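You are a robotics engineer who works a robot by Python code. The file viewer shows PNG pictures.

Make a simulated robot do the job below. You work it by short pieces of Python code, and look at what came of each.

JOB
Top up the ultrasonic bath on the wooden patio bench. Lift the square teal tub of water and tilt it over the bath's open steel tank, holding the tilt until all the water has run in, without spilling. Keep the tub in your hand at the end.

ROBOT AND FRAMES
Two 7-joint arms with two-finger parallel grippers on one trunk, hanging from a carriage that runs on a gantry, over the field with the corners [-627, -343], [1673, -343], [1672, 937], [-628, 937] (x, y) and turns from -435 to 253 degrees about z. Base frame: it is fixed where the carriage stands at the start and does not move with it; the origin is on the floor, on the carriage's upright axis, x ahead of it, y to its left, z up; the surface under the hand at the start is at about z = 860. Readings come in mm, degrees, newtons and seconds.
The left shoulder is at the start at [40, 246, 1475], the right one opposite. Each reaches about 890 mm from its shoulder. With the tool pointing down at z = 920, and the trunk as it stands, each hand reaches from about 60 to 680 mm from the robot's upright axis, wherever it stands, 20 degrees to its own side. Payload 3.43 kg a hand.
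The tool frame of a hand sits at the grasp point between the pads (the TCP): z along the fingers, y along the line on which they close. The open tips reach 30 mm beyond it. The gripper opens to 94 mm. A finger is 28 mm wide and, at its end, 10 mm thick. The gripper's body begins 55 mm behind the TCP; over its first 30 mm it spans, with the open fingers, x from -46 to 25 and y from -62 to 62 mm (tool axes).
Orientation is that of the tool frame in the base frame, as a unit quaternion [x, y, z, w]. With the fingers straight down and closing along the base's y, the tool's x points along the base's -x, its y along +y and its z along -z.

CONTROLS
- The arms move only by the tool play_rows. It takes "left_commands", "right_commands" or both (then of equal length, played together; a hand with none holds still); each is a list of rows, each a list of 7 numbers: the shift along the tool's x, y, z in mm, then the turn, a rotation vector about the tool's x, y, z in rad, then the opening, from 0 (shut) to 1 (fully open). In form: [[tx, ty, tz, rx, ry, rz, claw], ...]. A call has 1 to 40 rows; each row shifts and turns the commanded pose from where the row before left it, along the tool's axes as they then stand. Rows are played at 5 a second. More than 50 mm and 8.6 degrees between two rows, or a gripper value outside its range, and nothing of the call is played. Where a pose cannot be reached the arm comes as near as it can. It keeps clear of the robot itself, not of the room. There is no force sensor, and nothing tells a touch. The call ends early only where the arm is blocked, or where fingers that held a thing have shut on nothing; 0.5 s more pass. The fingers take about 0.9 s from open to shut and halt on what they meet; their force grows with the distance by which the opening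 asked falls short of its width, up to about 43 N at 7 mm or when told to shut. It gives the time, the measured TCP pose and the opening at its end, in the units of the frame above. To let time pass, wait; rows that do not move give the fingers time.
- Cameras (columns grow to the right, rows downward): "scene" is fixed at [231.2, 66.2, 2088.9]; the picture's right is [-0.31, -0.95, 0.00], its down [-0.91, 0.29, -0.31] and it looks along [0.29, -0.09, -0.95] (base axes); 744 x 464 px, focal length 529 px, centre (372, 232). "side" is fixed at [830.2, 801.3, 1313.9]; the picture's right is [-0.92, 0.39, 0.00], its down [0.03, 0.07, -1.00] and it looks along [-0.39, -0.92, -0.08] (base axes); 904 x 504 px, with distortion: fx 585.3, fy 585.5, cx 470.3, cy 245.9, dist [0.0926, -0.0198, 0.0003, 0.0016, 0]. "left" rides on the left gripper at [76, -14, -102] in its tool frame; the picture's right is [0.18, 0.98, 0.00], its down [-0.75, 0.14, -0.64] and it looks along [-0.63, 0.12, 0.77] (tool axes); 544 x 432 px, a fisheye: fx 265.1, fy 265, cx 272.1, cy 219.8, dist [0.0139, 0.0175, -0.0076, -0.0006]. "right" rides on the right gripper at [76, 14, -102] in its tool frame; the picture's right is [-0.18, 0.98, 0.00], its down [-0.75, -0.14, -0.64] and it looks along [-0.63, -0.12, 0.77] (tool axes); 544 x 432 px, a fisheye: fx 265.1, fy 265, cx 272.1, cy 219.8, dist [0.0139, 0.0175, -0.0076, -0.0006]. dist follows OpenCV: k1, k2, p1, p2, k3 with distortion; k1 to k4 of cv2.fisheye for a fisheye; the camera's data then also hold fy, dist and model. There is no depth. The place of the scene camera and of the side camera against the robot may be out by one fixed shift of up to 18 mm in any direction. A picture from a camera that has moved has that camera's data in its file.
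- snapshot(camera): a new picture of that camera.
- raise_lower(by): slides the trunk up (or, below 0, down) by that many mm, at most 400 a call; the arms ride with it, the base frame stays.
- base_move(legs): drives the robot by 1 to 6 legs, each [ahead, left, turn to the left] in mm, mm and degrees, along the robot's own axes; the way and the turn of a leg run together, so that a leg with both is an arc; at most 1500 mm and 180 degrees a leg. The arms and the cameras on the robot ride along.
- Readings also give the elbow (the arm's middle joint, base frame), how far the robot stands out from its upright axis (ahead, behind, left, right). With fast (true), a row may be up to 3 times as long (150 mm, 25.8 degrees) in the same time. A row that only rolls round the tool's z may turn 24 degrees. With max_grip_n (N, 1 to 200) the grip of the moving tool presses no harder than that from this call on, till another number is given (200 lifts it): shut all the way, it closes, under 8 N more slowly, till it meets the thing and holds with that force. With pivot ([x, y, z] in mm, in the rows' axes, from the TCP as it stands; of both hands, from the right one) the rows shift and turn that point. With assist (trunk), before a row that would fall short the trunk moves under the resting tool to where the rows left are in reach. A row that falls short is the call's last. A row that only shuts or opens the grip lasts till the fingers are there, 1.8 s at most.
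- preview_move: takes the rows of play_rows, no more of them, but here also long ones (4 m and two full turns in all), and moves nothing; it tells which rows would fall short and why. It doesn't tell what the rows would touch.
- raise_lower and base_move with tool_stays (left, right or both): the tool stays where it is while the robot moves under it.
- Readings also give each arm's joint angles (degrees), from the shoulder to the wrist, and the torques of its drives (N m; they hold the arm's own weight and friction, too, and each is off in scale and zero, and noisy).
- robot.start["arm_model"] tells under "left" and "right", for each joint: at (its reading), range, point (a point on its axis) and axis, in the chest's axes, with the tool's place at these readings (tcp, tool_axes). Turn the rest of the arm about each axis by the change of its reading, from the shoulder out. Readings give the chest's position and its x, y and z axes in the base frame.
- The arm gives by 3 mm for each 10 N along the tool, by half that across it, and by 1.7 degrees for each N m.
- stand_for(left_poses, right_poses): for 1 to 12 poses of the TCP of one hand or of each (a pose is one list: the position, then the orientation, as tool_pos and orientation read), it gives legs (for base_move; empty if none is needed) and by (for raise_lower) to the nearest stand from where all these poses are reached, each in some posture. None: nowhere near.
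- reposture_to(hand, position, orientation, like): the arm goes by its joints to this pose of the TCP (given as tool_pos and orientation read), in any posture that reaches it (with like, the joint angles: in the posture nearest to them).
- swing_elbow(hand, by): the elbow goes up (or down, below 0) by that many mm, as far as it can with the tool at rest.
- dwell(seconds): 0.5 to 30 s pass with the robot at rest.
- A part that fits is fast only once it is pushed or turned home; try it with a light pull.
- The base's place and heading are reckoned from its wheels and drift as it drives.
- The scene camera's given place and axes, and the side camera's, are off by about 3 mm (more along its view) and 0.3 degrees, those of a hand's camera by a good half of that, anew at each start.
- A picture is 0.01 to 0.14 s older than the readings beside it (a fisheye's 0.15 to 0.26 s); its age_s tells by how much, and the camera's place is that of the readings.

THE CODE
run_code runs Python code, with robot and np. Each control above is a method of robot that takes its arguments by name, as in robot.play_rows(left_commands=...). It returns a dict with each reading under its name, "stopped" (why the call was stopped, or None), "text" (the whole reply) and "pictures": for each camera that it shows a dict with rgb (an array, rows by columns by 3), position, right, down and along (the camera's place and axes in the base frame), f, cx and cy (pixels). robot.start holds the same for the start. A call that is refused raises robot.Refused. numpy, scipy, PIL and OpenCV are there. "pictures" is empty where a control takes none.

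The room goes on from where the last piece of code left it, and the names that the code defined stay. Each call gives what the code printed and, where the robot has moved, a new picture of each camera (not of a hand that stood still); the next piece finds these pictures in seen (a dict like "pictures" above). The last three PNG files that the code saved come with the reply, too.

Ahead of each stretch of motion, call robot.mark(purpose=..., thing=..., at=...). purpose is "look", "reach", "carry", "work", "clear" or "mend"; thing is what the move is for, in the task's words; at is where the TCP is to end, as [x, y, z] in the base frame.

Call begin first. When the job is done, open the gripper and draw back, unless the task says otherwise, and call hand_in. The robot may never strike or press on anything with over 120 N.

Request:
begin()

```text
The code runs in /workdir/runs/start0.
clock: 0.0
left_tool_pos: [540.8, 374.2, 1447.3]
left_orientation: [0.0, 1.0, 0.0, 0.0]
left_gripper_width: 94.2
left_joint angles: [141.8, 31.7, -143.2, 75.9, -83.6, 45.2, 116.1]
left_joint torques: [19.3, -4.2, 7.01, -5.76, 0.06, 0.01, 0.14]
left_elbow: [243.8, 406.5, 1695.4]
right_tool_pos: [343.2, -409.9, 1389.7]
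right_orientation: [0.0, 1.0, 0.0, 0.0]
right_gripper_width: 93.8
right_joint angles: [2.5, 130.2, 7.3, 125.6, -70.8, 37.2, 133.8]
right_joint torques: [4.5, 8.88, 7.29, -6.78, -0.07, -0.05, -0.06]
right_elbow: [63.1, -502.9, 1699.0]
trunk travel left (down, up): [-628.0, 153.0]
robot x, y, heading: [1.5, -0.1, -0.1]
stands out: [592.0, 94.0, 490.0, 587.0]
chest position: [0.3, -0.5, 1475.5]
chest axes: [[1.0, 0.0, 0.0], [0.0, 1.0, 0.0], [0.0, 0.0, 1.0]]
at 0 s; pictures: scene, right, left, side
```

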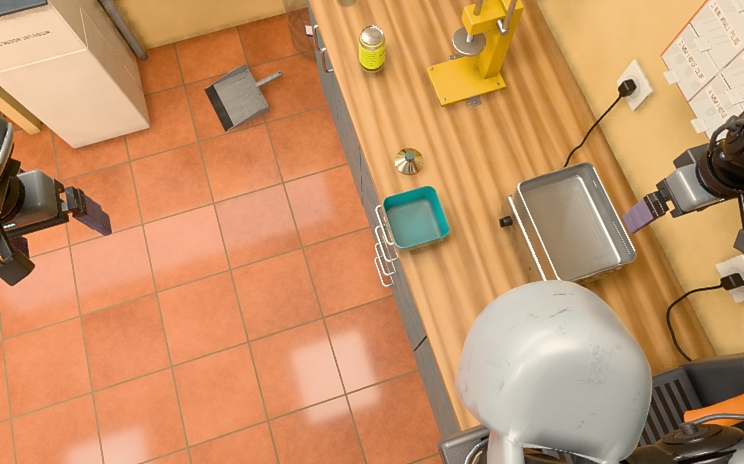

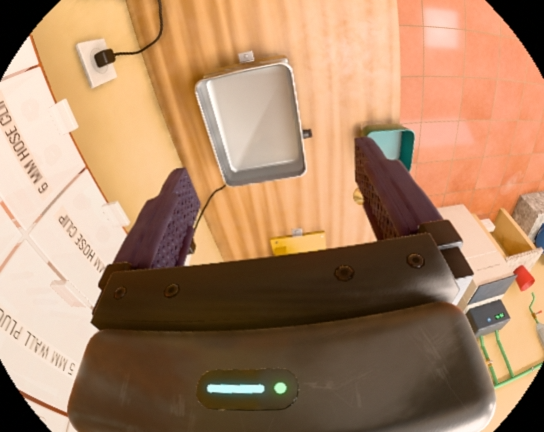

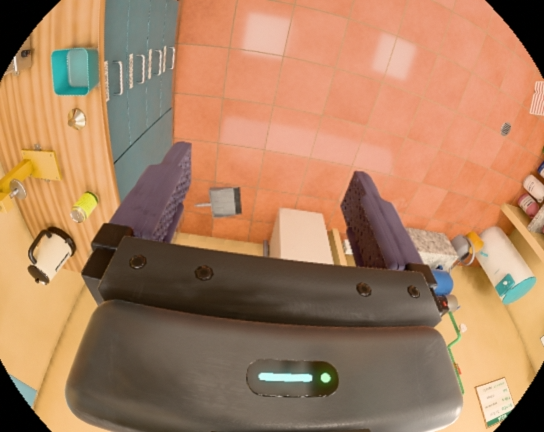

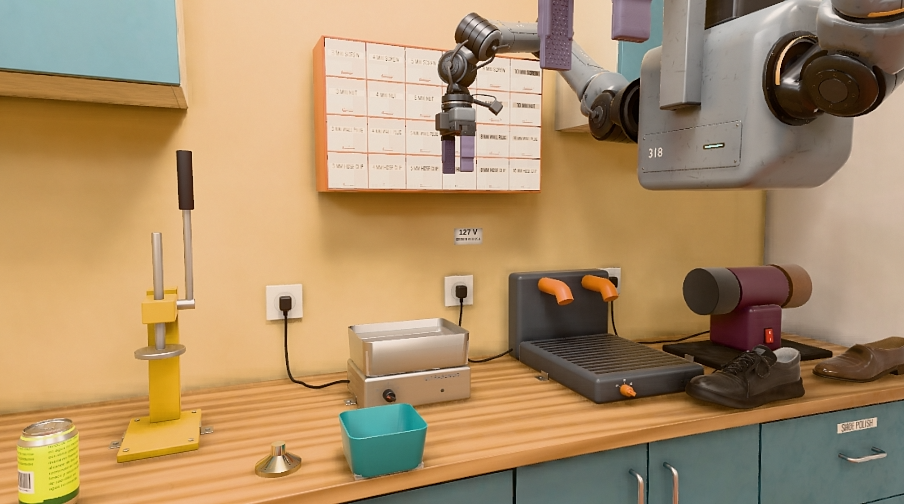

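```python
from PIL import Image
import cv2
st=robot.start
print(st.keys())
for k,v in st['pictures'].items():
    print(k,{a:b for a,b in v.items() if a!='rgb'})
print(st['arm_model'])
def crop(p,box,s,name):
    im=Image.fromarray(p['rgb']).crop(box)
    im=im.resize((im.width*s,im.height*s),Image.BICUBIC); im.save(name)
P=st['pictures']
crop(P['scene'],(360,130,660,310),4,'a.png')
crop(P['side'],(300,290,520,500),5,'b.png')
crop(P['right'],(170,30,440,220),4,'c.png')
```

```text
dict_keys(['stopped', 'text', 'clock', 'left_tool_pos', 'left_orientation', 'left_gripper_width', 'left_joint angles', 'left_joint torques', 'left_elbow', 'right_tool_pos', 'right_orientation', 'right_gripper_width', 'right_joint angles', 'right_joint torques', 'right_elbow', 'trunk travel left (down, up)', 'robot x, y, heading', 'stands out', 'chest position', 'chest axes', 'pictures', 'arm_model'])
scene {'position': array([ 231.2,   66.2, 2088.9]), 'right': array([-0.3062, -0.952 ,  0.    ]), 'down': array([-0.9054,  0.2912, -0.309 ]), 'along': array([ 0.2942, -0.0946, -0.9511]), 'f': 528.6, 'cx': 372.0, 'cy': 232.0, 'age_s': 0.051}
right {'position': array([ 267.3, -395. , 1491.8]), 'right': array([ 1.824e-01,  9.832e-01, -1.000e-04]), 'down': array([ 0.7551, -0.1401,  0.6405]), 'along': array([ 0.6297, -0.1169, -0.768 ]), 'f': 265.1, 'cx': 272.1, 'cy': 219.8, 'fy': 265.0, 'dist': array([ 0.0139,  0.0175, -0.0076, -0.0006]), 'model': 'fisheye', 'age_s': 0.201}
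left {'position': array([ 464.1,  358.8, 1550.2]), 'right': array([-1.860e-01,  9.825e-01, -8.000e-04]), 'down': array([0.7526, 0.143 , 0.6428]), 'along': array([ 0.6317,  0.119 , -0.7661]), 'f': 265.1, 'cx': 272.1, 'cy': 219.8, 'fy': 265.0, 'dist': array([ 0.0139,  0.0175, -0.0076, -0.0006]), 'model': 'fisheye', 'age_s': 0.21}
side {'position': array([ 830.2,  801.3, 1313.9]), 'right': array([-0.9201,  0.3917,  0.    ]), 'down': array([ 0.0295,  0.0693, -0.9972]), 'along': array([-0.3906, -0.9175, -0.0753]), 'f': 585.3, 'cx': 470.3, 'cy': 245.9, 'fy': 585.5, 'dist': array([ 0.0926, -0.0198,  0.0003,  0.0016,  0.    ]), 'model': 'radial', 'age_s': 0.097}
{'left': {'at': [141.77, 31.66, -143.22, 75.87, -83.65, 45.16, 116.06], 'range': [[-66.0, 170.0], [-23.0, 147.0], [-147.0, 147.0], [2.0, 144.0], [-84.0, 84.0], [-115.0, 115.0], [-172.0, 172.0]], 'point': [[40.0, 173.2, 0.0], [40.0, 246.2, 0.0], [93.5, 299.5, 68.0], [244.2, 408.1, 218.8], [516.4, 324.2, 218.9], [540.7, 374.0, 163.8], [540.7, 374.0, 108.8]], 'axis': [[0.0, -1.0, 0.0], [-0.7855, 0.0, 0.6188], [-0.5267, -0.5248, -0.6686], [0.2103, 0.6817, -0.7007], [-0.3097, -0.6334, -0.7091], [-0.8984, 0.4393, -0.0001], [-0.0001, 0.0, 1.0]], 'slides': [False, False, False, False, False, False, False], 'tcp': [540.7, 374.0, -26.2], 'tool_axes': [[-1.0, 0.0, -0.0001], [0.0, 1.0, 0.0], [0.0001, 0.0, -1.0]]}, 'right': {'at': [2.49, 130.17, 7.26, 125.64, -70.81, 37.24, 133.77], 'range': [[-66.0, 170.0], [-23.0, 147.0], [-147.0, 147.0], [2.0, 144.0], [-84.0, 84.0], [-115.0, 115.0], [-172.0, 172.0]], 'point': [[40.0, -173.2, 0.0], [40.0, -246.2, 0.0], [37.2, -323.8, 65.5], [61.4, -502.5, 222.7], [310.3, -375.7, 167.5], [343.0, -409.8, 105.2], [343.0, -409.8, 50.2]], 'axis': [[0.0, -1.0, 0.0], [-0.9991, 0.0, -0.0435], [-0.028, -0.7642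, 0.6444], [-0.1592, 0.6399, 0.7518], [0.5522, -0.5735, 0.605], [0.7205, 0.6934, -0.0004], [-0.0004, -0.0001, -1.0]], 'slides': [False, False, False, False, False, False, False], 'tcp': [342.9, -409.8, -84.8], 'tool_axes': [[-1.0, -0.0023, 0.0004], [-0.0023, 1.0, -0.0001], [-0.0004, -0.0001, -1.0]]}}
at 0 s; pictures: a.png, b.png, c.png
```

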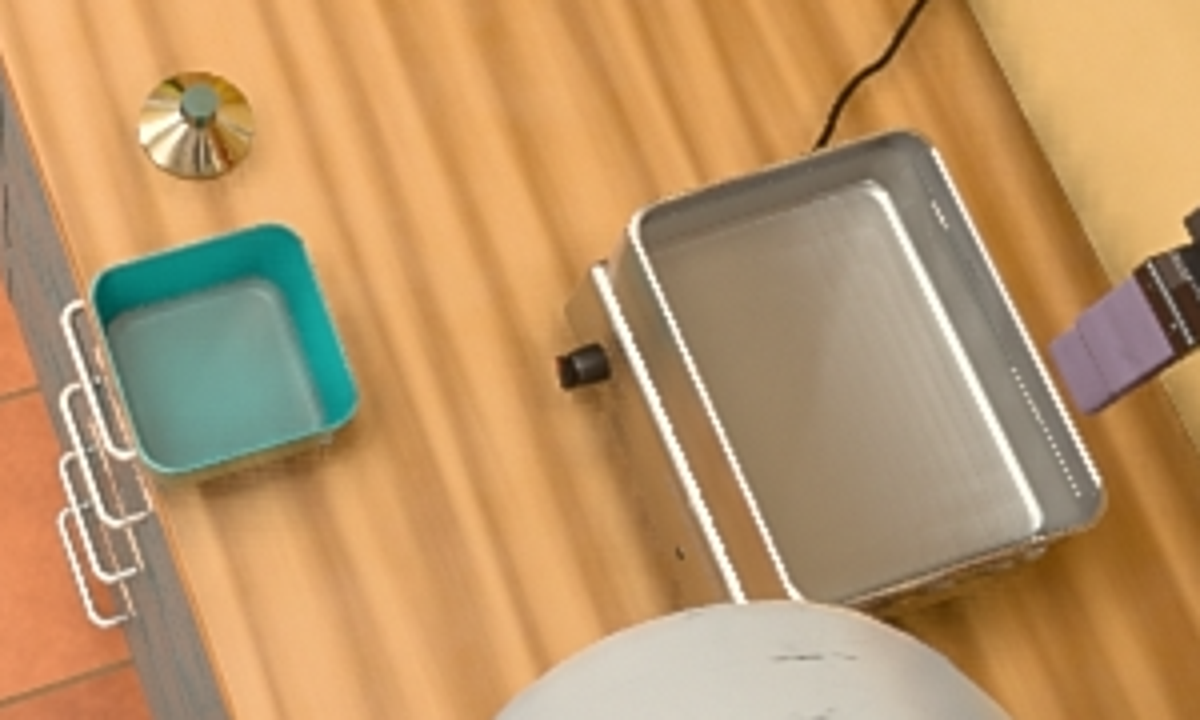

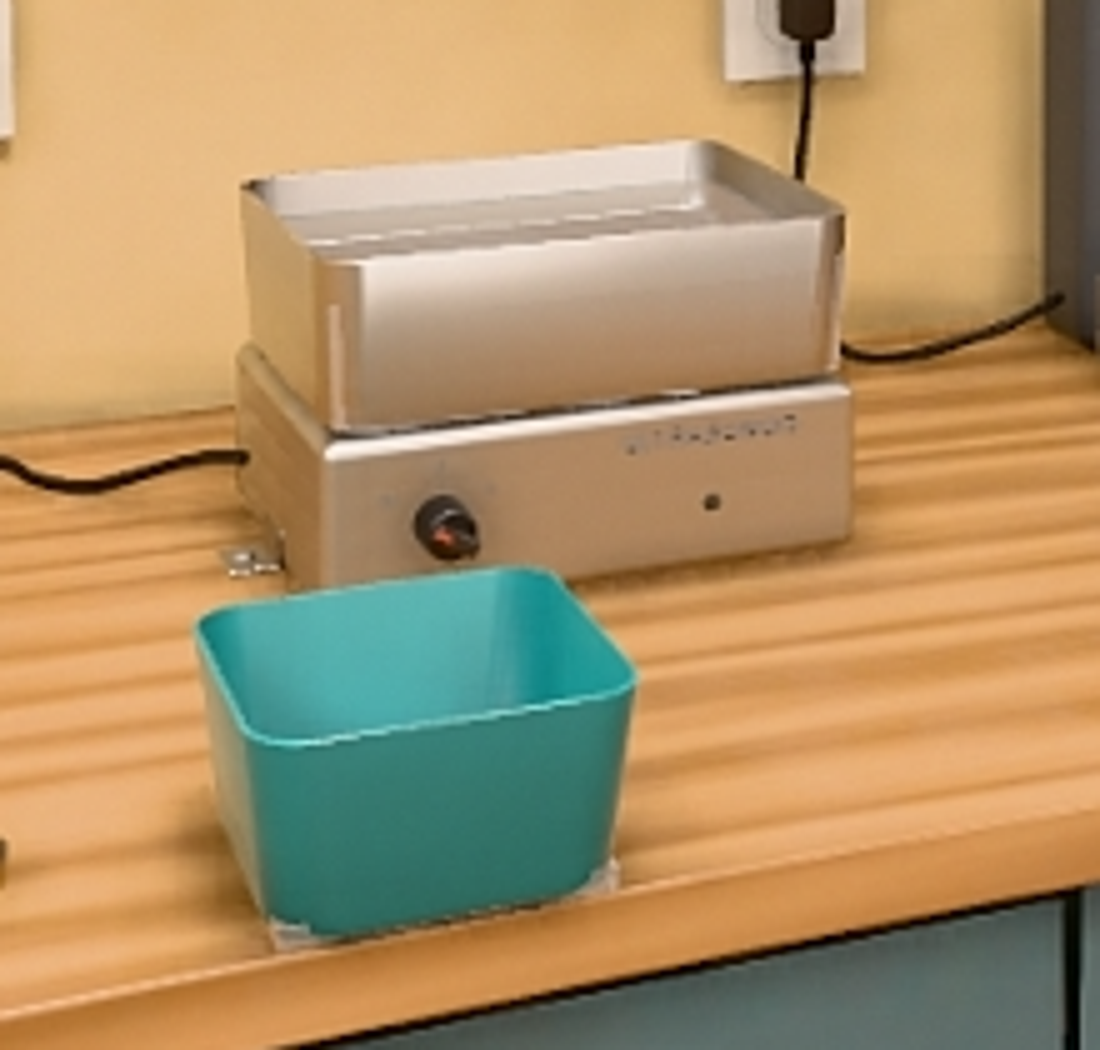

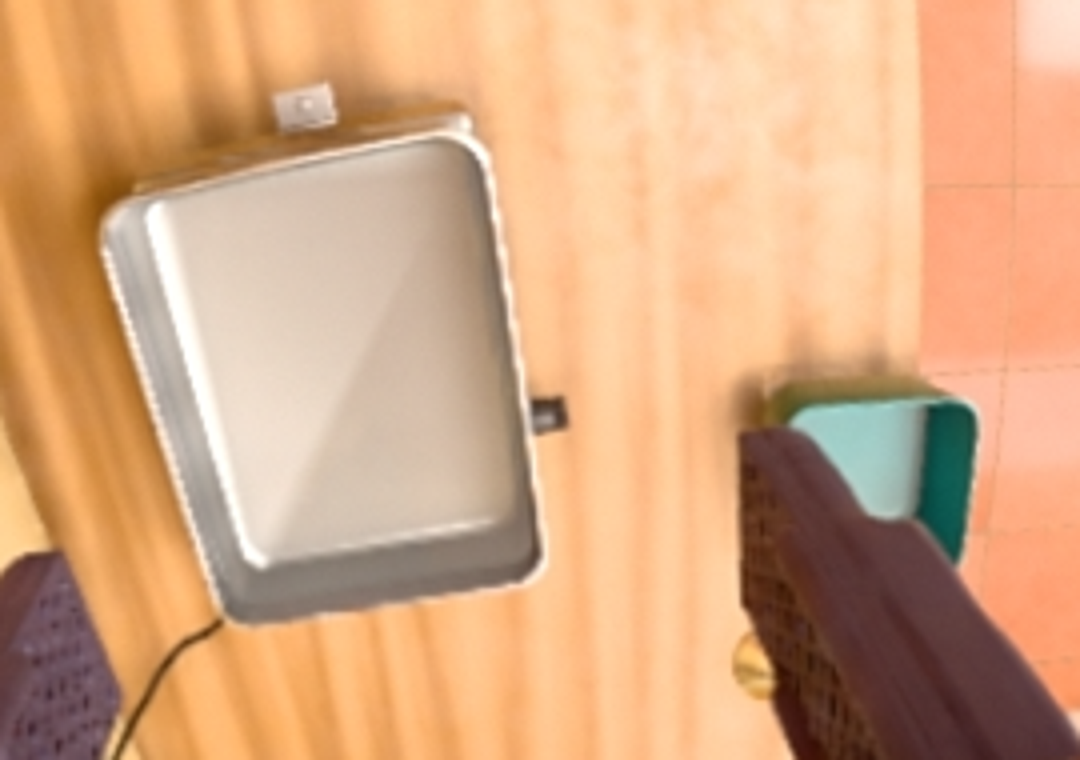

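```python
def ray(p,u,v):
    K=np.array([[p['f'],0,p['cx']],[0,p.get('fy',p['f']),p['cy']],[0,0,1.]])
    pt=np.array([[[u,v]]],float)
    if p.get('model')=='fisheye': n=cv2.fisheye.undistortPoints(pt,K,np.array(p['dist'],float))[0,0]
    elif 'dist' in p: n=cv2.undistortPoints(pt,K,np.array(p['dist'],float))[0,0]
    else: n=np.array([(u-p['cx'])/p['f'],(v-p['cy'])/p['f']])
    d=p['right']*n[0]+p['down']*n[1]+p['along']
    return np.array(p['position'],float),d/np.linalg.norm(d)
def proj(p,X):
    X=np.atleast_2d(X).astype(float)-p['position']
    c=np.stack([X@p['right'],X@p['down'],X@p['along']],1)
    K=np.array([[p['f'],0,p['cx']],[0,p.get('fy',p['f']),p['cy']],[0,0,1.]])
    if p.get('model')=='fisheye':
        r=np.hypot(c[:,0],c[:,1]);th=np.arctan2(r,c[:,2]);k=p['dist']
        td=th*(1+k[0]*th**2+k[1]*th**4+k[2]*th**6+k[3]*th**8)
        return np.stack([K[0,0]*td*c[:,0]/r+K[0,2],K[1,1]*td*c[:,1]/r+K[1,2]],1)
    return cv2.projectPoints(c,np.zeros(3),np.zeros(3),K,np.array(p.get('dist',np.zeros(5)),float))[0][:,0]
def onz(p,u,v,z):
    o,d=ray(p,u,v); return o+d*(z-o[2])/d[2]
def tri(*rs):
    A=np.zeros((3,3));b=np.zeros(3)
    for o,d in rs:
        M=np.eye(3)-np.outer(d,d);A+=M;b+=M@o
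    X=np.linalg.solve(A,b)
    return X.round(1),[round(float(np.linalg.norm(np.cross(X-o,d))),1) for o,d in rs]
sc=lambda u,v:ray(P['scene'],360+u/4-.5,130+v/4-.5)
si=lambda u,v:ray(P['side'],300+u/5-.5,290+v/5-.5)
ri=lambda u,v:ray(P['right'],170+u/4-.5,30+v/4-.5)
print('tub +x+y',tri(sc(97,277),si(272,742)))
print('tub +x-y',tri(sc(292,228),si(203,615)))
print('tub -x-y',tri(sc(353,417),si(540,568)))
print('tub -x+y',tri(sc(157,470),si(634,685),ri(970,405)))
print('tank +x+y',tri(sc(637,215),si(330,262),ri(540,575)))
print('tank +x-y',tri(sc(922,137),si(245,185),ri(228,620)))
print('tank -x-y',tri(sc(1100,512),si(712,141),ri(108,212)))
print('tank -x+y',tri(si(843,212),ri(478,138)))
print('knob',tri(sc(199,104),ray(P['side'],278,444)))
crop(P['left'],(20,25,140,145),8,'a.png')
crop(P['scene'],(370,170,470,270),10,'b.png')
```

```text
tub +x+y (array([649. , -96.5, 948. ]), [3.9, 3.9])
tub +x-y (array([ 646. , -215.6,  946.9]), [1.5, 1.5])
tub -x-y (array([ 526.1, -208.7,  948.4]), [1.4, 1.4])
tub -x+y (array([524.6, -99.7, 938.9]), [10.6, 4.6, 11.7])
tank +x+y (array([ 559.3, -379.6, 1021.4]), [10.1, 5.0, 13.8])
tank +x-y (array([ 557.7, -548.6, 1019.1]), [7.5, 7.3, 14.2])
tank -x-y (array([ 331.5, -540.3, 1027.6]), [7.9, 3.5, 11.3])
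tank -x+y (array([ 327.8, -378.8, 1025.4]), [5.0, 5.0])
knob (array([ 750.5, -196.4,  917.7]), [2.2, 2.2])
at 0 s; pictures: a.png, b.png
```

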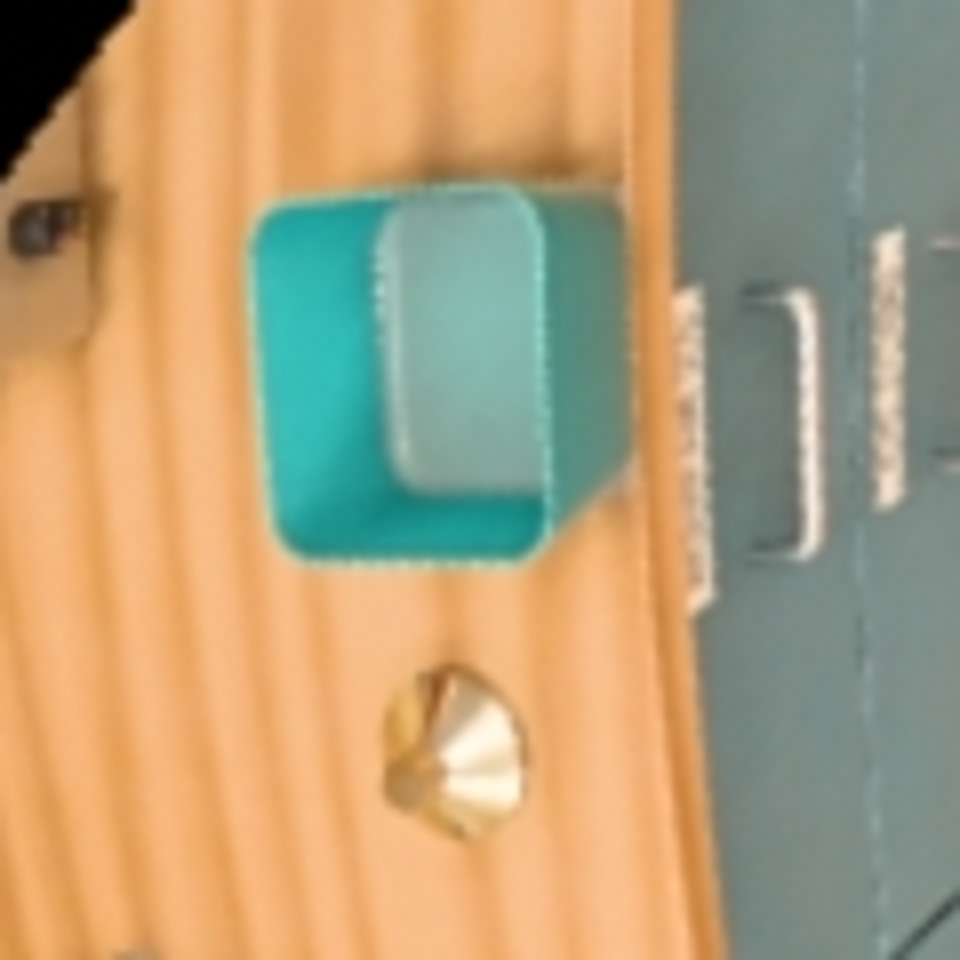

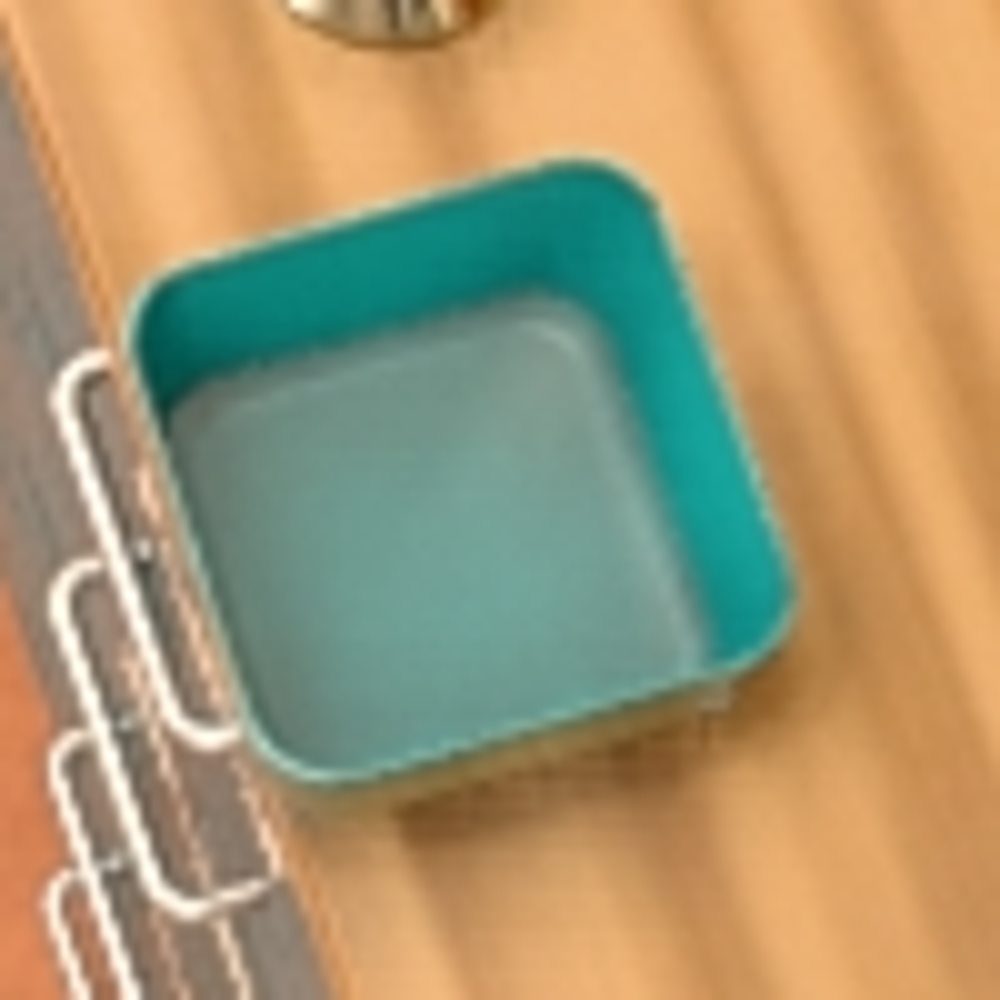

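```python
from scipy.optimize import least_squares
from scipy.spatial.transform import Rotation as Rot
def cv(pts,x0,y0,s): return [(x0+u/s-.5,y0+v/s-.5) for u,v in pts]
obs_tub={'scene':cv([(133,335),(150,292),(200,264),(300,233),(400,203),(500,172),(570,155),(625,168),(660,205),(710,350),(760,490),(797,595),(785,640),(740,672),(600,712),(450,755),(340,781),(290,770),(255,730),(200,560),(160,430)],370,170,10),
'side':cv([(198,628),(215,610),(300,594),(400,580),(500,567),(545,570),(590,622),(635,678),(618,693),(520,709),(420,726),(310,744),(265,740),(240,718),(215,665)],300,290,5),
'left':cv([(253,250),(268,212),(300,198),(400,191),(490,186),(525,200),(541,240),(545,350),(548,500),(535,548),(500,563),(400,563),(320,562),(285,548),(270,500),(260,380)],20,25,8),
'right':cv([(800,412),(830,402),(880,399),(940,396),(968,403),(978,430),(973,490),(963,555)],170,30,4)}
obs_tank={'scene':cv([(634,228),(650,208),(720,183),(800,158),(885,132),(915,133),(935,152),(1000,283),(1060,403),(1100,485),(1100,515),(1080,530),(980,565),(880,600),(790,590),(740,475),(680,335)],360,130,4),
'side':cv([(243,186),(270,177),(400,165),(550,152),(690,140),(720,143),(780,175),(843,210),(820,220),(700,231),(500,251),(360,264),(325,260),(280,220)],300,290,5),
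'right':cv([(104,235),(115,207),(140,195),(250,168),(350,147),(440,131),(472,138),(490,170),(510,300),(530,450),(543,545),(535,575),(510,587),(400,605),(260,626),(228,620),(212,590),(170,460),(130,330)],170,30,4)}
def sd(X,cx,cy,a,b,r,yaw):
    c,s=np.cos(yaw),np.sin(yaw);dx,dy=X[0]-cx,X[1]-cy
    q=np.abs([c*dx+s*dy,-s*dx+c*dy])-[a-r,b-r]
    return np.linalg.norm(np.maximum(q,0))+min(max(q),0)-r
def outline(cx,cy,z,a,b,r,yaw,n=12):
    pts=[]
    for k,(sx,sy) in enumerate([(1,1),(-1,1),(-1,-1),(1,-1)]):
        for t in np.linspace(0,np.pi/2,n)+k*np.pi/2: pts.append([sx*(a-r)+r*np.cos(t),sy*(b-r)+r*np.sin(t),0])
    pts=np.array(pts+pts[:1]);out=[]
    for p,q in zip(pts[:-1],pts[1:]):
        m=max(1,int(np.linalg.norm(q-p)/3));out+=[p+(q-p)*i/m for i in range(m)]
    return Rot.from_euler('z',yaw).apply(np.array(out))+[cx,cy,z]
cams=['scene','side','left','right']
def adj(x):
    out={}
    for i,c in enumerate(cams):
        p=dict(P[c]);e=x[17+6*i:23+6*i];R=Rot.from_rotvec(np.radians(e[3:]))
        p['position']=p['position']+e[:3]+(x[14:17] if i<2 else 0)
        for k in['right','down','along']:p[k]=R.apply(p[k])
        out[c]=p
    return out
def d2poly(pt,poly):
    a=poly;b=np.roll(poly,-1,0);ab=b-a;t=np.clip(((pt-a)*ab).sum(1)/((ab*ab).sum(1)+1e-12),0,1)
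    e=pt-(a+ab*t[:,None]);d=np.linalg.norm(e,axis=1);i=d.argmin()
    return d[i]*np.sign(ab[i,0]*e[i,1]-ab[i,1]*e[i,0])
def res(x):
    C=adj(x);r=[]
    for ob,m in((obs_tub,x[:7]),(obs_tank,x[7:14])):
        O=outline(*m)
        for c,pts in ob.items():
            poly=proj(C[c],O); r+=[d2poly(np.array(q),poly)/.5 for q in pts]
    r+=list(x[14:17]/10)
    for i in range(4):
        e=x[17+6*i:23+6*i];k=1 if i<2 else .6
        r+=list(e[:3]/(2.5*k))+list(e[3:]/(.25*k))
    return np.array(r)
x0=np.r_[586,-155,947,65,62,20,0, 445,-462,1022,120,88,18,0, np.zeros(27)]
f=least_squares(res,x0,diff_step=None,x_scale='jac')
np.set_printoptions(suppress=True,precision=3,linewidth=150)
print(f.x[:7],f.x[7:14],f.x[14:17],f.x[17:].reshape(4,6),np.std(f.fun),sep='\n')
print(np.sqrt(np.diag(np.linalg.inv(f.jac.T@f.jac)))[:17])
C=adj(f.x);fit0=f.x.copy()
# bench edge, bottom of tub
for z in (855,860,865):
    print(z,[onz(C['side'],*q,z).round(0) for q in cv([(320,938),(570,900),(275,950),(620,890),(5,1008),(1095,808)],300,290,5)])
    print([onz(C['scene'],*q,z).round(0) for q in cv([(0,50),(232,715),(965,0),(1190,400)],360,130,4)])
```

```text
[ 579.098 -158.155  925.293   64.87    64.38    19.91    -0.024]
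[ 440.874 -464.282 1005.042  119.361   88.782   19.253   -0.003]
[ -3.924  -1.164 -15.704]
[[-0.24  -0.544 -2.813 -0.035  0.353 -0.135]
 [-0.006  0.471  1.831  0.339  0.123 -0.044]
 [-0.996  1.053 -0.092  0.091  0.117 -0.056]
 [ 1.084 -1.027  0.445 -0.03  -0.132 -0.072]]
0.6072303713428298
[1.783 1.839 2.518 0.34  0.413 1.227 0.007 1.661 1.985 2.493 0.533 0.478 1.215 0.004 3.534 4.169 2.997]
855 [array([ 622., -110.,  855.]), array([ 540., -103.,  855.]), array([ 636., -108.,  855.]), array([ 523., -104.,  855.]), array([ 719., -106.,  855.]), array([348., -99., 855.])]
[array([ 834., -102.,  855.]), array([ 387., -101.,  855.]), array([ 677., -704.,  855.]), array([ 388., -716.,  855.])]
860 [array([ 624., -100.,  860.]), array([544., -93., 860.]), array([638., -98., 860.]), array([526., -94., 860.]), array([720., -95., 860.]), array([353., -89., 860.])]
[array([ 831., -101.,  860.]), array([ 386., -100.,  860.]), array([ 675., -701.,  860.]), array([ 388., -713.,  860.])]
865 [array([626., -90., 865.]), array([547., -83., 865.]), array([641., -88., 865.]), array([530., -83., 865.]), array([721., -85., 865.]), array([359., -79., 865.])]
[array([ 829., -100.,  865.]), array([385., -99., 865.]), array([ 673., -697.,  865.]), array([ 387., -710.,  865.])]
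at 0 s; pictures: none, as the robot has not moved
```

```python
def overlay(p,box,s,curves,name):
    im=Image.fromarray(p['rgb']).crop(box); im=np.array(im.resize((im.width*s,im.height*s),Image.BICUBIC))
    for X,col in curves:
        for u,v in proj(p,X):
            cv2.circle(im,(int(round((u+.5-box[0])*s)),int(round((v+.5-box[1])*s))),1,col,-1)
    Image.fromarray(im).save(name)
t=fit0[:7]
cur=[(outline(*t),(255,0,0)),(outline(t[0],t[1],857,57,57,17,t[6]),(0,0,255)),(outline(t[0],t[1],875,57.5,57.5,17,t[6]),(255,255,0))]
overlay(C['side'],(325,390,445,495),8,cur,'a.png')
overlay(C['left'],(35,35,115,110),10,cur,'b.png')
overlay(C['scene'],(370,170,470,270),8,cur,'c.png')
def rows_from(p0,R0,poses):
    rows=[]
    for p,R,g in poses:
        rows.append([*map(float,R0.inv().apply(np.array(p)-p0)),*map(float,(R0.inv()*R).as_rotvec()),float(g)]);p0,R0=np.array(p,float),R
    return rows
Rd=Rot.from_quat([0,1,0,0])
Rx=lambda a:Rot.from_euler('x',a,degrees=True)
Rz=lambda a:Rot.from_euler('z',a,degrees=True)
p0=np.array(st['right_tool_pos'])
G=np.array([577.6,-221,917]);RG=Rx(6)*Rd
lip_rel=np.array([0,128,9.])
poses=[(G+[0,-8,80],RG,.45),(G,RG,.45),(G+[0,0,100],RG,0),(G+[-30,-60,175],RG,0)]
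for th,zl in[(0,1100),(20,1092),(40,1078),(60,1062),(80,1048),(95,1045),(105,1045)]:
    poses.append((np.array([441,-470,zl])-Rx(-th).apply(lip_rel),Rx(-th)*RG,0))
for q in poses:print(q[0])
r=robot.preview_move(right_commands=rows_from(p0,Rd,poses));print(r['text']);print(r.keys())
# wall cabinet
print('cab',tri(ray(C['side'],326,190),ray(C['scene'],661,57)))
for q in [(319,191),(326,190),(541,191),(322,36)]:
    o,d=ray(C['side'],*q);print([ (o+d*(y-o[1])/d[1]).round(0) for y in(-600,-705)])
```

```text
[ 577.6 -229.   997. ]
[ 577.6 -221.   917. ]
[ 577.6 -221.  1017. ]
[ 547.6 -281.  1092. ]
[ 441. -598. 1091.]
[ 441.    -593.359 1127.321]
[ 441.    -573.839 1153.382]
[ 441.    -541.794 1168.351]
[ 441.    -501.09  1172.493]
[ 441.    -467.81  1173.297]
[ 441.    -445.564 1170.968]
right hand would fall short: row 1, 2, 3, 4, 5, 9, 10, 11 (row 1: joint 1, 2 at its end (1 is at the shoulder); short by 145.0 mm and 2.0 degrees; the last pose is in reach with the trunk moved by 100.0 mm; with assist the robot looks for a place from which the rows are in reach)
dict_keys(['stopped', 'text', 'right hand would fall short', 'pictures'])
cab (array([ 599.5, -566.8, 1317.8]), [1.2, 1.2])
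[array([ 611., -600., 1316.]), array([ 595., -705., 1318.])]
[array([ 595., -600., 1319.]), array([ 578., -705., 1320.])]
[array([  20., -600., 1322.]), array([ -41., -705., 1324.])]
[array([ 596., -600., 1664.]), array([ 578., -705., 1692.])]
at 0 s; pictures: scene, side, a.png, b.png, c.png
```

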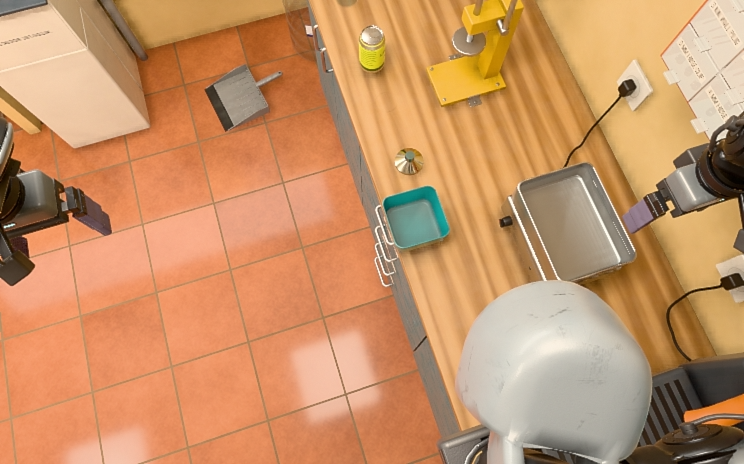

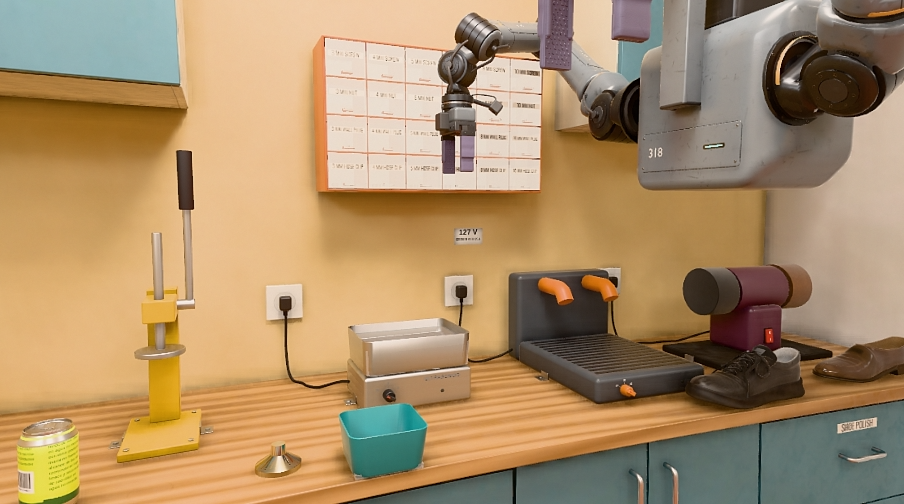

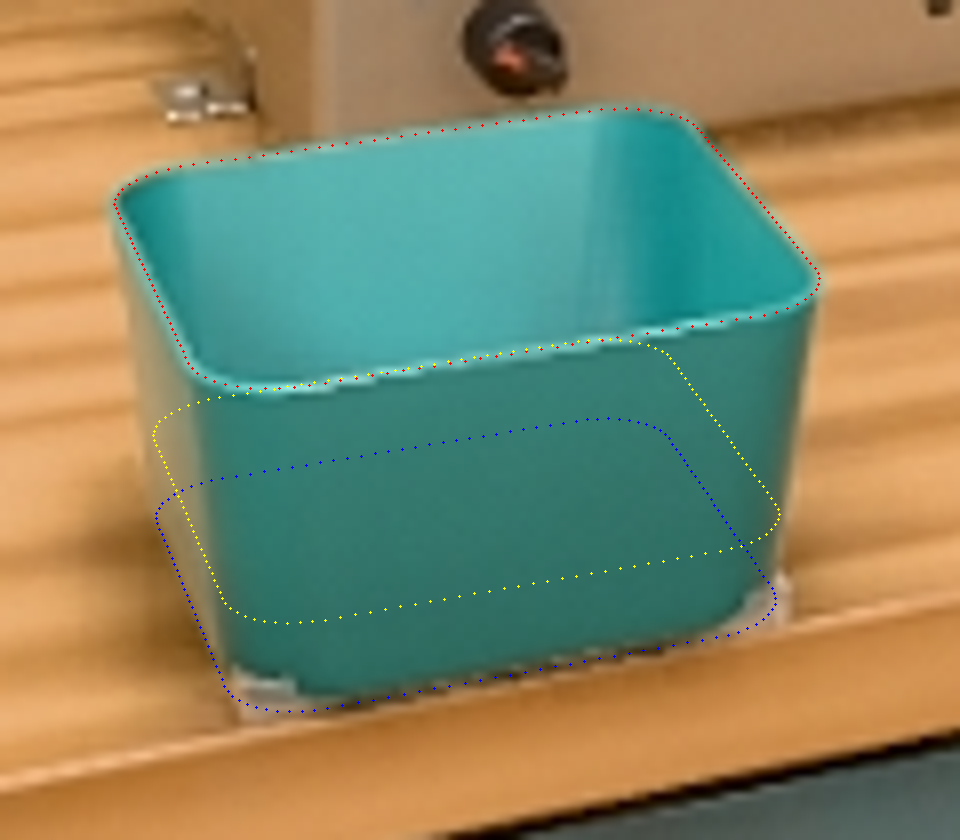

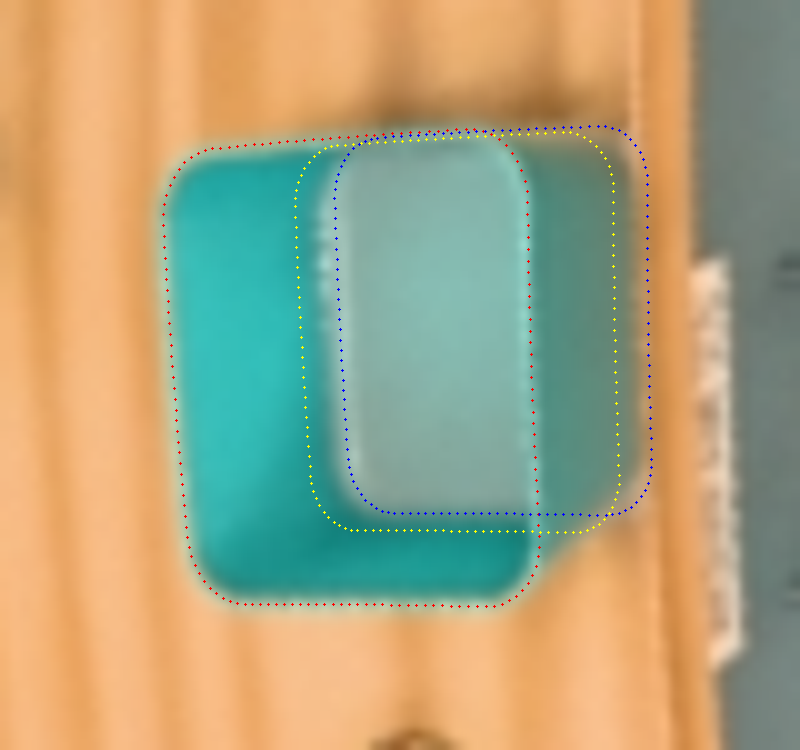

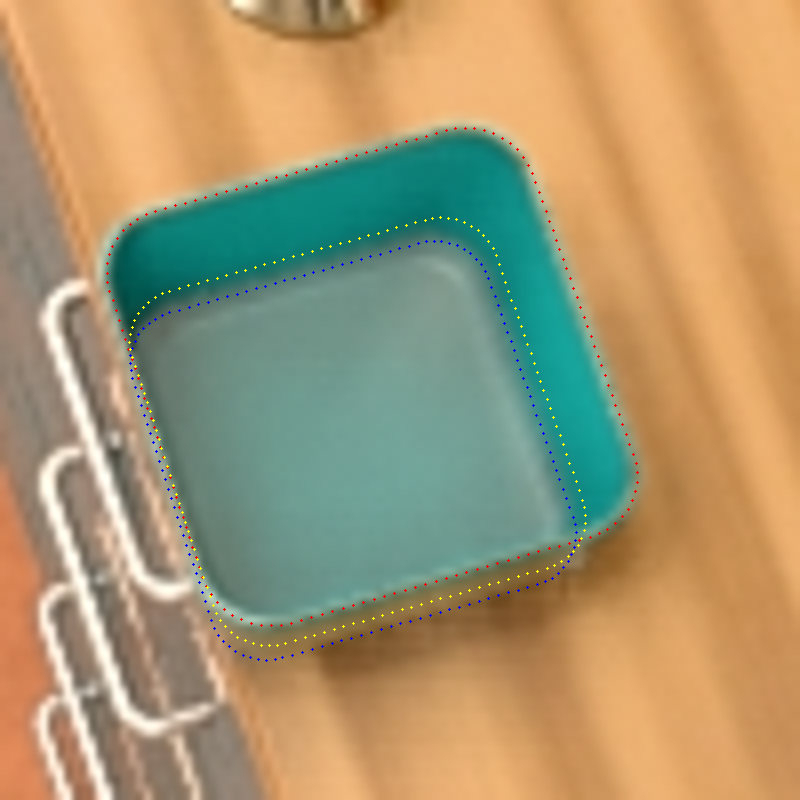

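```python
AM=st['arm_model'];CH=np.array(st['chest position'])
def rotm(a,t):
    K=np.array([[0,-a[2],a[1]],[a[2],0,-a[0]],[-a[1],a[0],0]]);return np.eye(3)+np.sin(t)*K+(1-np.cos(t))*K@K
def fk(q,h='right',ch=CH):
    m=AM[h];R=np.eye(3);T=np.zeros(3);pts=[];axs=[]
    for i in range(7):
        a=np.array(m['axis'][i]);a=a/np.linalg.norm(a);p=np.array(m['point'][i])
        pts.append(R@p+T+ch);axs.append(R@a)
        Ri=rotm(a,np.radians(q[i]-m['at'][i]));T=R@(p-Ri@p)+T;R=R@Ri
    return R@np.array(m['tcp'])+T+ch,R@np.array(m['tool_axes']).T,np.array(pts),np.array(axs)
def ik(p,R,q,h='right',ch=CH,it=60,ns=0.0):
    rg=np.array(AM[h]['range']);q=np.array(q,float);Rm=R.as_matrix();mid=rg.mean(1);hw=(rg[:,1]-rg[:,0])/2
    for k in range(it):
        x,Rc,pts,ax=fk(q,h,ch)
        e=np.r_[(p-x)/300,Rot.from_matrix(Rm@Rc.T).as_rotvec()]
        J=np.r_[np.cross(ax,x-pts).T/300,ax.T]
        Ji=J.T@np.linalg.inv(J@J.T+1e-3*np.eye(6));dq=Ji@e
        if ns and k<it-8:
            u=(q-mid)/hw;dq+=(np.eye(7)-Ji@J)@(-ns*u**5*90/hw)
        elif np.linalg.norm(e)<1e-3:break
        dq*=min(1,.3/(np.abs(dq).max()+1e-9));q=np.clip(q+np.degrees(dq),rg[:,0],rg[:,1])
    return q,np.linalg.norm(e)
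def margin(q,h='right'):
    rg=np.array(AM[h]['range']);return np.minimum(q-rg[:,0],rg[:,1]-q).min()
rng=np.random.default_rng(0)
def sols(p,R,h='right',ch=CH,n=30):
    rg=np.array(AM[h]['range']);out=[]
    for i in range(n):
        q,e=ik(p,R,rng.uniform(rg[:,0],rg[:,1]),h,ch)
        if e<3e-3:
            q,e=ik(p,R,q,h,ch,it=60,ns=.15)
            if e<3e-3 and all(np.abs(q-o).max()>15 for o in out):out.append(q)
    return out
for k in(1,6,10):
    print(k,poses[k][0])
    for q in sols(*poses[k][:2]):print(q.round(0),round(margin(q)),fk(q)[2][3].round(0))
print(robot.stand_for(right_poses=[[*map(float,p),*map(float,R.as_quat())] for p,R,g in poses])['text'])
```

```text
1 [ 577.6 -221.   917. ]
[  66.  -15.  107.   35.   60.   -1. -115.] 8 [ 343. -187. 1332.]
[ 53. -16.  58.  31.  65. -39. -86.] 7 [ 316. -177. 1288.]
[ 28.  -5.   6.  54.  10. -81. -13.] 18 [ 227. -220. 1192.]
[  65.   16. -101.   38.  -57.    5.  113.] 27 [ 339. -313. 1327.]
[ 35.   7.  -5.  42. -50. -70.  49.] 30 [ 260. -286. 1219.]
6 [ 441.    -573.839 1153.382]
[114.  -3. 143. 103.   1.   8. 168.] 4 [ 361. -251. 1590.]
[-57. 133.  16.  97. -63.  -9. 131.] 9 [ 254. -490. 1579.]
[ 106.   63. -130.   94.  -82.  -24.  122.] 2 [ 215. -537. 1505.]
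[   5.   39.    4.  102.   16. -107.  -22.] 8 [  93. -462. 1217.]
10 [ 441.    -445.564 1170.968]
[  15.  -20.   15.   85.   75.   31. -101.] 3 [ 153. -136. 1174.]
legs: []
by: -200.0
at 0 s; pictures: scene, side
```

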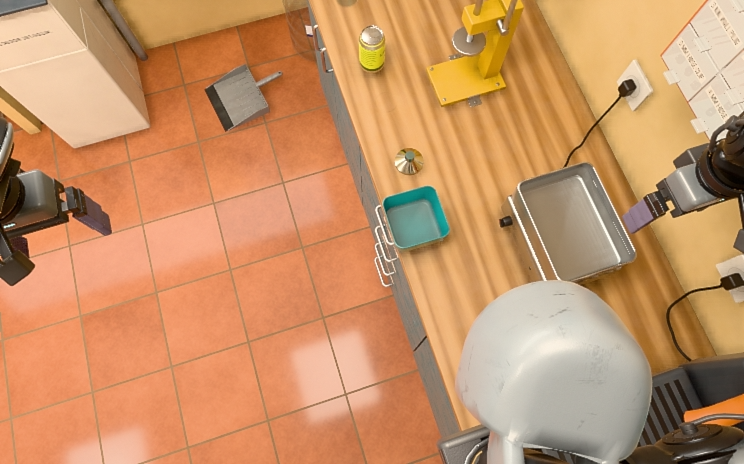

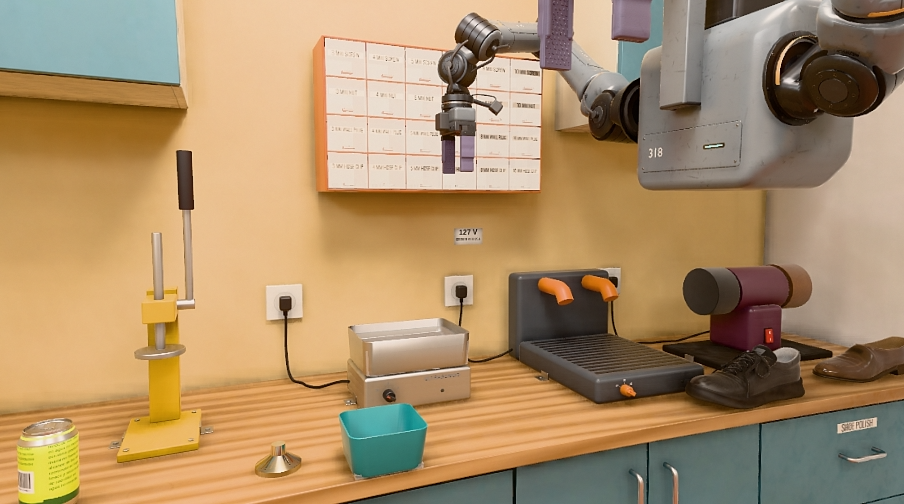

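```python
import time
def path_poses():
    ps=[(G+[0,-8,80],RG),(G,RG),(G+[0,0,80],RG),(G+[-30,-60,165],RG),(G+[-80,-180,185],Rx(-8)*RG)]
    for th,yl,zl in[(25,-440,1090),(45,-475,1075),(60,-475,1062),(80,-475,1048),(95,-475,1045),(108,-475,1045)]:
        ps.append((np.array([441,yl,zl])-Rx(-th).apply(lip_rel),Rx(-th)*RG))
    return ps
def evalstand(bx,by,hd,dz,verbose=False,q0=[35,15,-5,60,-30,-70,30]):
    Rb=Rz(hd);q=np.array(q0,float);ms=[];qs=[]
    for p,R in path_poses():
        pl=Rb.inv().apply(p-[bx,by,dz]);q,e=ik(pl,Rb.inv()*R,q,it=30,ns=.2)
        ms.append(margin(q) if e<5e-3 else -100*e);qs.append(q)
        if verbose:print(q.round(0),round(ms[-1]),(Rb.apply(fk(q)[2][3])+[bx,by,dz]).round(0))
    return min(ms),np.abs(np.diff(qs,axis=0)).max()
t0=time.time();out=[]
for bx in(0,100,200,300):
  for by in(160,230,300):
    for hd in(0,-20):
      for dz in(0,-120):
        out.append((*evalstand(bx,by,hd,dz),bx,by,hd,dz))
for o in sorted(out,reverse=True):print(np.round(o))
print(time.time()-t0)
```

```text
[  3.  44.   0. 230.   0.   0.]
[  2.  51. 100. 230. -20.   0.]
[  2.  72. 100. 300.   0.   0.]
[  1.  83. 200. 300. -20.   0.]
[ -6.  49. 200. 300.   0.   0.]
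[  -7.   69.    0.  300.    0. -120.]
[ -7.  44. 300. 300. -20.   0.]
[  -7.   33.    0.  160.  -20. -120.]
[ -8.  48. 100. 230.   0.   0.]
[ -8.  80. 200. 230. -20.   0.]
[  -9.   53.  100.  300.  -20. -120.]
[-13.  29. 300. 300.   0.   0.]
[-14.  36. 300. 160.   0.   0.]
[ -14.   36.    0.  300.  -20. -120.]
[-14.  66. 200. 230.   0.   0.]
[-14.  31. 300. 230.   0.   0.]
[-15.  42.   0. 160.   0.   0.]
[ -15.   44.    0.  230.    0. -120.]
[-17.  48. 100. 160. -20.   0.]
[ -17.   45.  100.  230.  -20. -120.]
[-19.  36.   0. 230. -20.   0.]
[-20.  91. 300. 230. -20.   0.]
[ -23.   33.    0.  160.    0. -120.]
[ -24.   38.  100.  160.  -20. -120.]
[-25.  25.   0. 300. -20.   0.]
[ -27.   59.  100.  300.    0. -120.]
[ -30.   82.  200.  300.  -20. -120.]
[-30.  35. 100. 160.   0.   0.]
[-31.  58. 200. 160. -20.   0.]
[ -36.   42.  100.  230.    0. -120.]
[ -39.   44.  200.  230.  -20. -120.]
[-40.  88. 200. 160.   0.   0.]
[ -42.   53.  100.  160.    0. -120.]
[ -45.  106.  200.  300.    0. -120.]
[ -45.   38.  200.  160.  -20. -120.]
[ -47.   53.  300.  300.  -20. -120.]
[ -54.   76.  200.  230.    0. -120.]
[ -56.   72.  300.  230.  -20. -120.]
[ -58.   38.  300.  300.    0. -120.]
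[ -60.   60.  200.  160.    0. -120.]
[-60.  60. 300. 160. -20.   0.]
[ -62.   61.  300.  160.  -20. -120.]
[ -68.   75.  300.  230.    0. -120.]
[ -75.   97.  300.  160.    0. -120.]
[-281.  186.    0.  160.  -20.    0.]
[-287.  181.    0.  300.    0.    0.]
[-320.  179.  100.  300.  -20.    0.]
[-320.  188.    0.  230.  -20. -120.]
3.2138867378234863
at 0 s; pictures: none, as the robot has not moved
```

```python
TUB=np.array([579.1,-158.2,926]);TYAW=np.degrees(-0.02);TANK=np.array([441,-464,1005.])
# tub frame: lip on +y, gripped wall on -y ; yaw = turn of that frame about z
def hand_pose(Rt,lip,flip):
    return lip-Rt.apply(lip_rel),Rt*Rx(6)*Rz(180*flip)*Rd
def path2(y0,y1,flip):
    R0=Rz(y0+TYAW);lip0=TUB+R0.apply([0,64.5,0]);ps=[]
    for dz in(80,0,80):ps.append(hand_pose(R0,lip0+[0,0,dz],flip))
    R1=Rz(y1)
    for s,z,th in[(.2,1090,0),(.55,1105,8),(.85,1095,25)]:
        R=Rz(y0+(y1-y0)*s)*Rx(-th);l=lip0+(TANK-lip0)*s;l[2]=z;ps.append(hand_pose(R,l,flip))
    for th,zl in[(45,1075),(60,1062),(80,1048),(95,1045),(106,1045)]:
        l=TANK+R1.apply([0,-10,0]);l[2]=zl;ps.append(hand_pose(R1*Rx(-th),l,flip))
    return ps
def ev(ps,bx,by,hd,dz,verbose=False,h='right'):
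    Rb=Rz(hd);best=None
    for q7 in(-100,0,100):
        q,e=ik(Rb.inv().apply(ps[0][0]-[bx,by,dz]),Rb.inv()*ps[0][1],[25,15,0,60,0,-80,q7],h,it=40,ns=.2)
        m=margin(q,h) if e<5e-3 else -100*e
        if best is None or m>best[0]:best=(m,q)
    q=best[1];ms=[];qs=[]
    for p,R in ps:
        pl=Rb.inv().apply(p-[bx,by,dz]);q,e=ik(pl,Rb.inv()*R,q,h,it=24,ns=.2)
        ms.append(margin(q,h) if e<5e-3 else -100*e);qs.append(q)
        if verbose:print(p.round(0),q.round(0),round(ms[-1]),(Rb.apply(fk(q,h)[2][3])+[bx,by,dz]).round(0))
        elif ms[-1]<0:return -1,0
    return min(ms),np.abs(np.diff(qs,axis=0)).max()
t0=time.time();out=[]
for y0,y1s in[(90,(45,70,90)),(0,(20,45,70)),(180,(90,135,180))]:
 for y1 in y1s:
  for flip in(0,1):
   ps=path2(y0,y1,flip)
   for bx,by,hd in[(0,0,0),(0,160,0),(100,160,0),(200,160,0),(100,220,-20),(200,240,-25),(300,280,-45)]:
      for dz in(0,-100,-200):
        out.append((*ev(ps,bx,by,hd,dz),y0,y1,flip,bx,by,hd,dz))
for o in sorted(out,reverse=True)[:45]:print(np.round(o))
print(time.time()-t0)
```

```text
[ 12.  30.   0.  70.   0. 100. 220. -20.   0.]
[  9.  39.   0.  45.   0. 100. 220. -20.   0.]
[  9.  24.   0.  45.   1. 100. 220. -20.   0.]
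[  9.  26.   0.  70.   0.   0. 160.   0.   0.]
[  8.  22.   0.  20.   1. 100. 220. -20.   0.]
[  7.  47.   0.  45.   0.   0. 160.   0.   0.]
[  7.  24.   0.  45.   1.   0. 160.   0.   0.]
[  7.  25.  90.  45.   1. 300. 280. -45.   0.]
[  7.  30.   0.  70.   0. 300. 280. -45.   0.]
[  6.  24.  90.  45.   0. 300. 280. -45.   0.]
[  6.  41.   0.  70.   1. 300. 280. -45.   0.]
[  6.  22.   0.  45.   0. 300. 280. -45.   0.]
[  6.  32.  90.  70.   0. 300. 280. -45.   0.]
[  6.  44.  90.  70.   1. 300. 280. -45.   0.]
[  5.  25.   0.  20.   1.   0. 160.   0.   0.]
[  5.  35.   0.  20.   0. 300. 280. -45.   0.]
[  5.  25.   0.  45.   1. 300. 280. -45.   0.]
[  4.  22.   0.  20.   1. 300. 280. -45.   0.]
[ 4. 35.  0. 70.  0.  0.  0.  0.  0.]
[  4.  38.   0.  70.   0. 200. 240. -25.   0.]
[  3.  25.   0.  45.   0. 200. 240. -25.   0.]
[  3.  37.  90.  45.   1. 200. 240. -25.   0.]
[  3.  45.   0.  20.   0. 200. 240. -25.   0.]
[  3.  25.  90.  45.   0. 200. 240. -25.   0.]
[  2.  38.  90.  70.   0. 200. 240. -25.   0.]
[  2.  26.   0.  45.   1. 200. 240. -25.   0.]
[  1.  81.   0.  20.   0.   0. 160.   0.   0.]
[  1.  47.   0.  70.   1. 200. 240. -25.   0.]
[  1.  23.   0.  20.   1. 200. 240. -25.   0.]
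[  0.  29.  90.  45.   0. 100. 160.   0.   0.]
[  0.  27.  90.  45.   1. 100. 160.   0.   0.]
[  0.  40.  90.  70.   1. 200. 240. -25.   0.]
[  0.  28.   0.  45.   0. 100. 160.   0.   0.]
[ -1   0 180 180   1 300 280 -45   0]
[  -1    0  180  180    1  300  280  -45 -100]
[  -1    0  180  180    1  300  280  -45 -200]
[ -1   0 180 180   1 200 240 -25   0]
[  -1    0  180  180    1  200  240  -25 -100]
[  -1    0  180  180    1  200  240  -25 -200]
[ -1   0 180 180   1 200 160   0   0]
[  -1    0  180  180    1  200  160    0 -100]
[  -1    0  180  180    1  200  160    0 -200]
[ -1   0 180 180   1 100 220 -20   0]
[  -1    0  180  180    1  100  220  -20 -100]
[  -1    0  180  180    1  100  220  -20 -200]
15.446877479553223
at 0 s; pictures: none, as the robot has not moved
```

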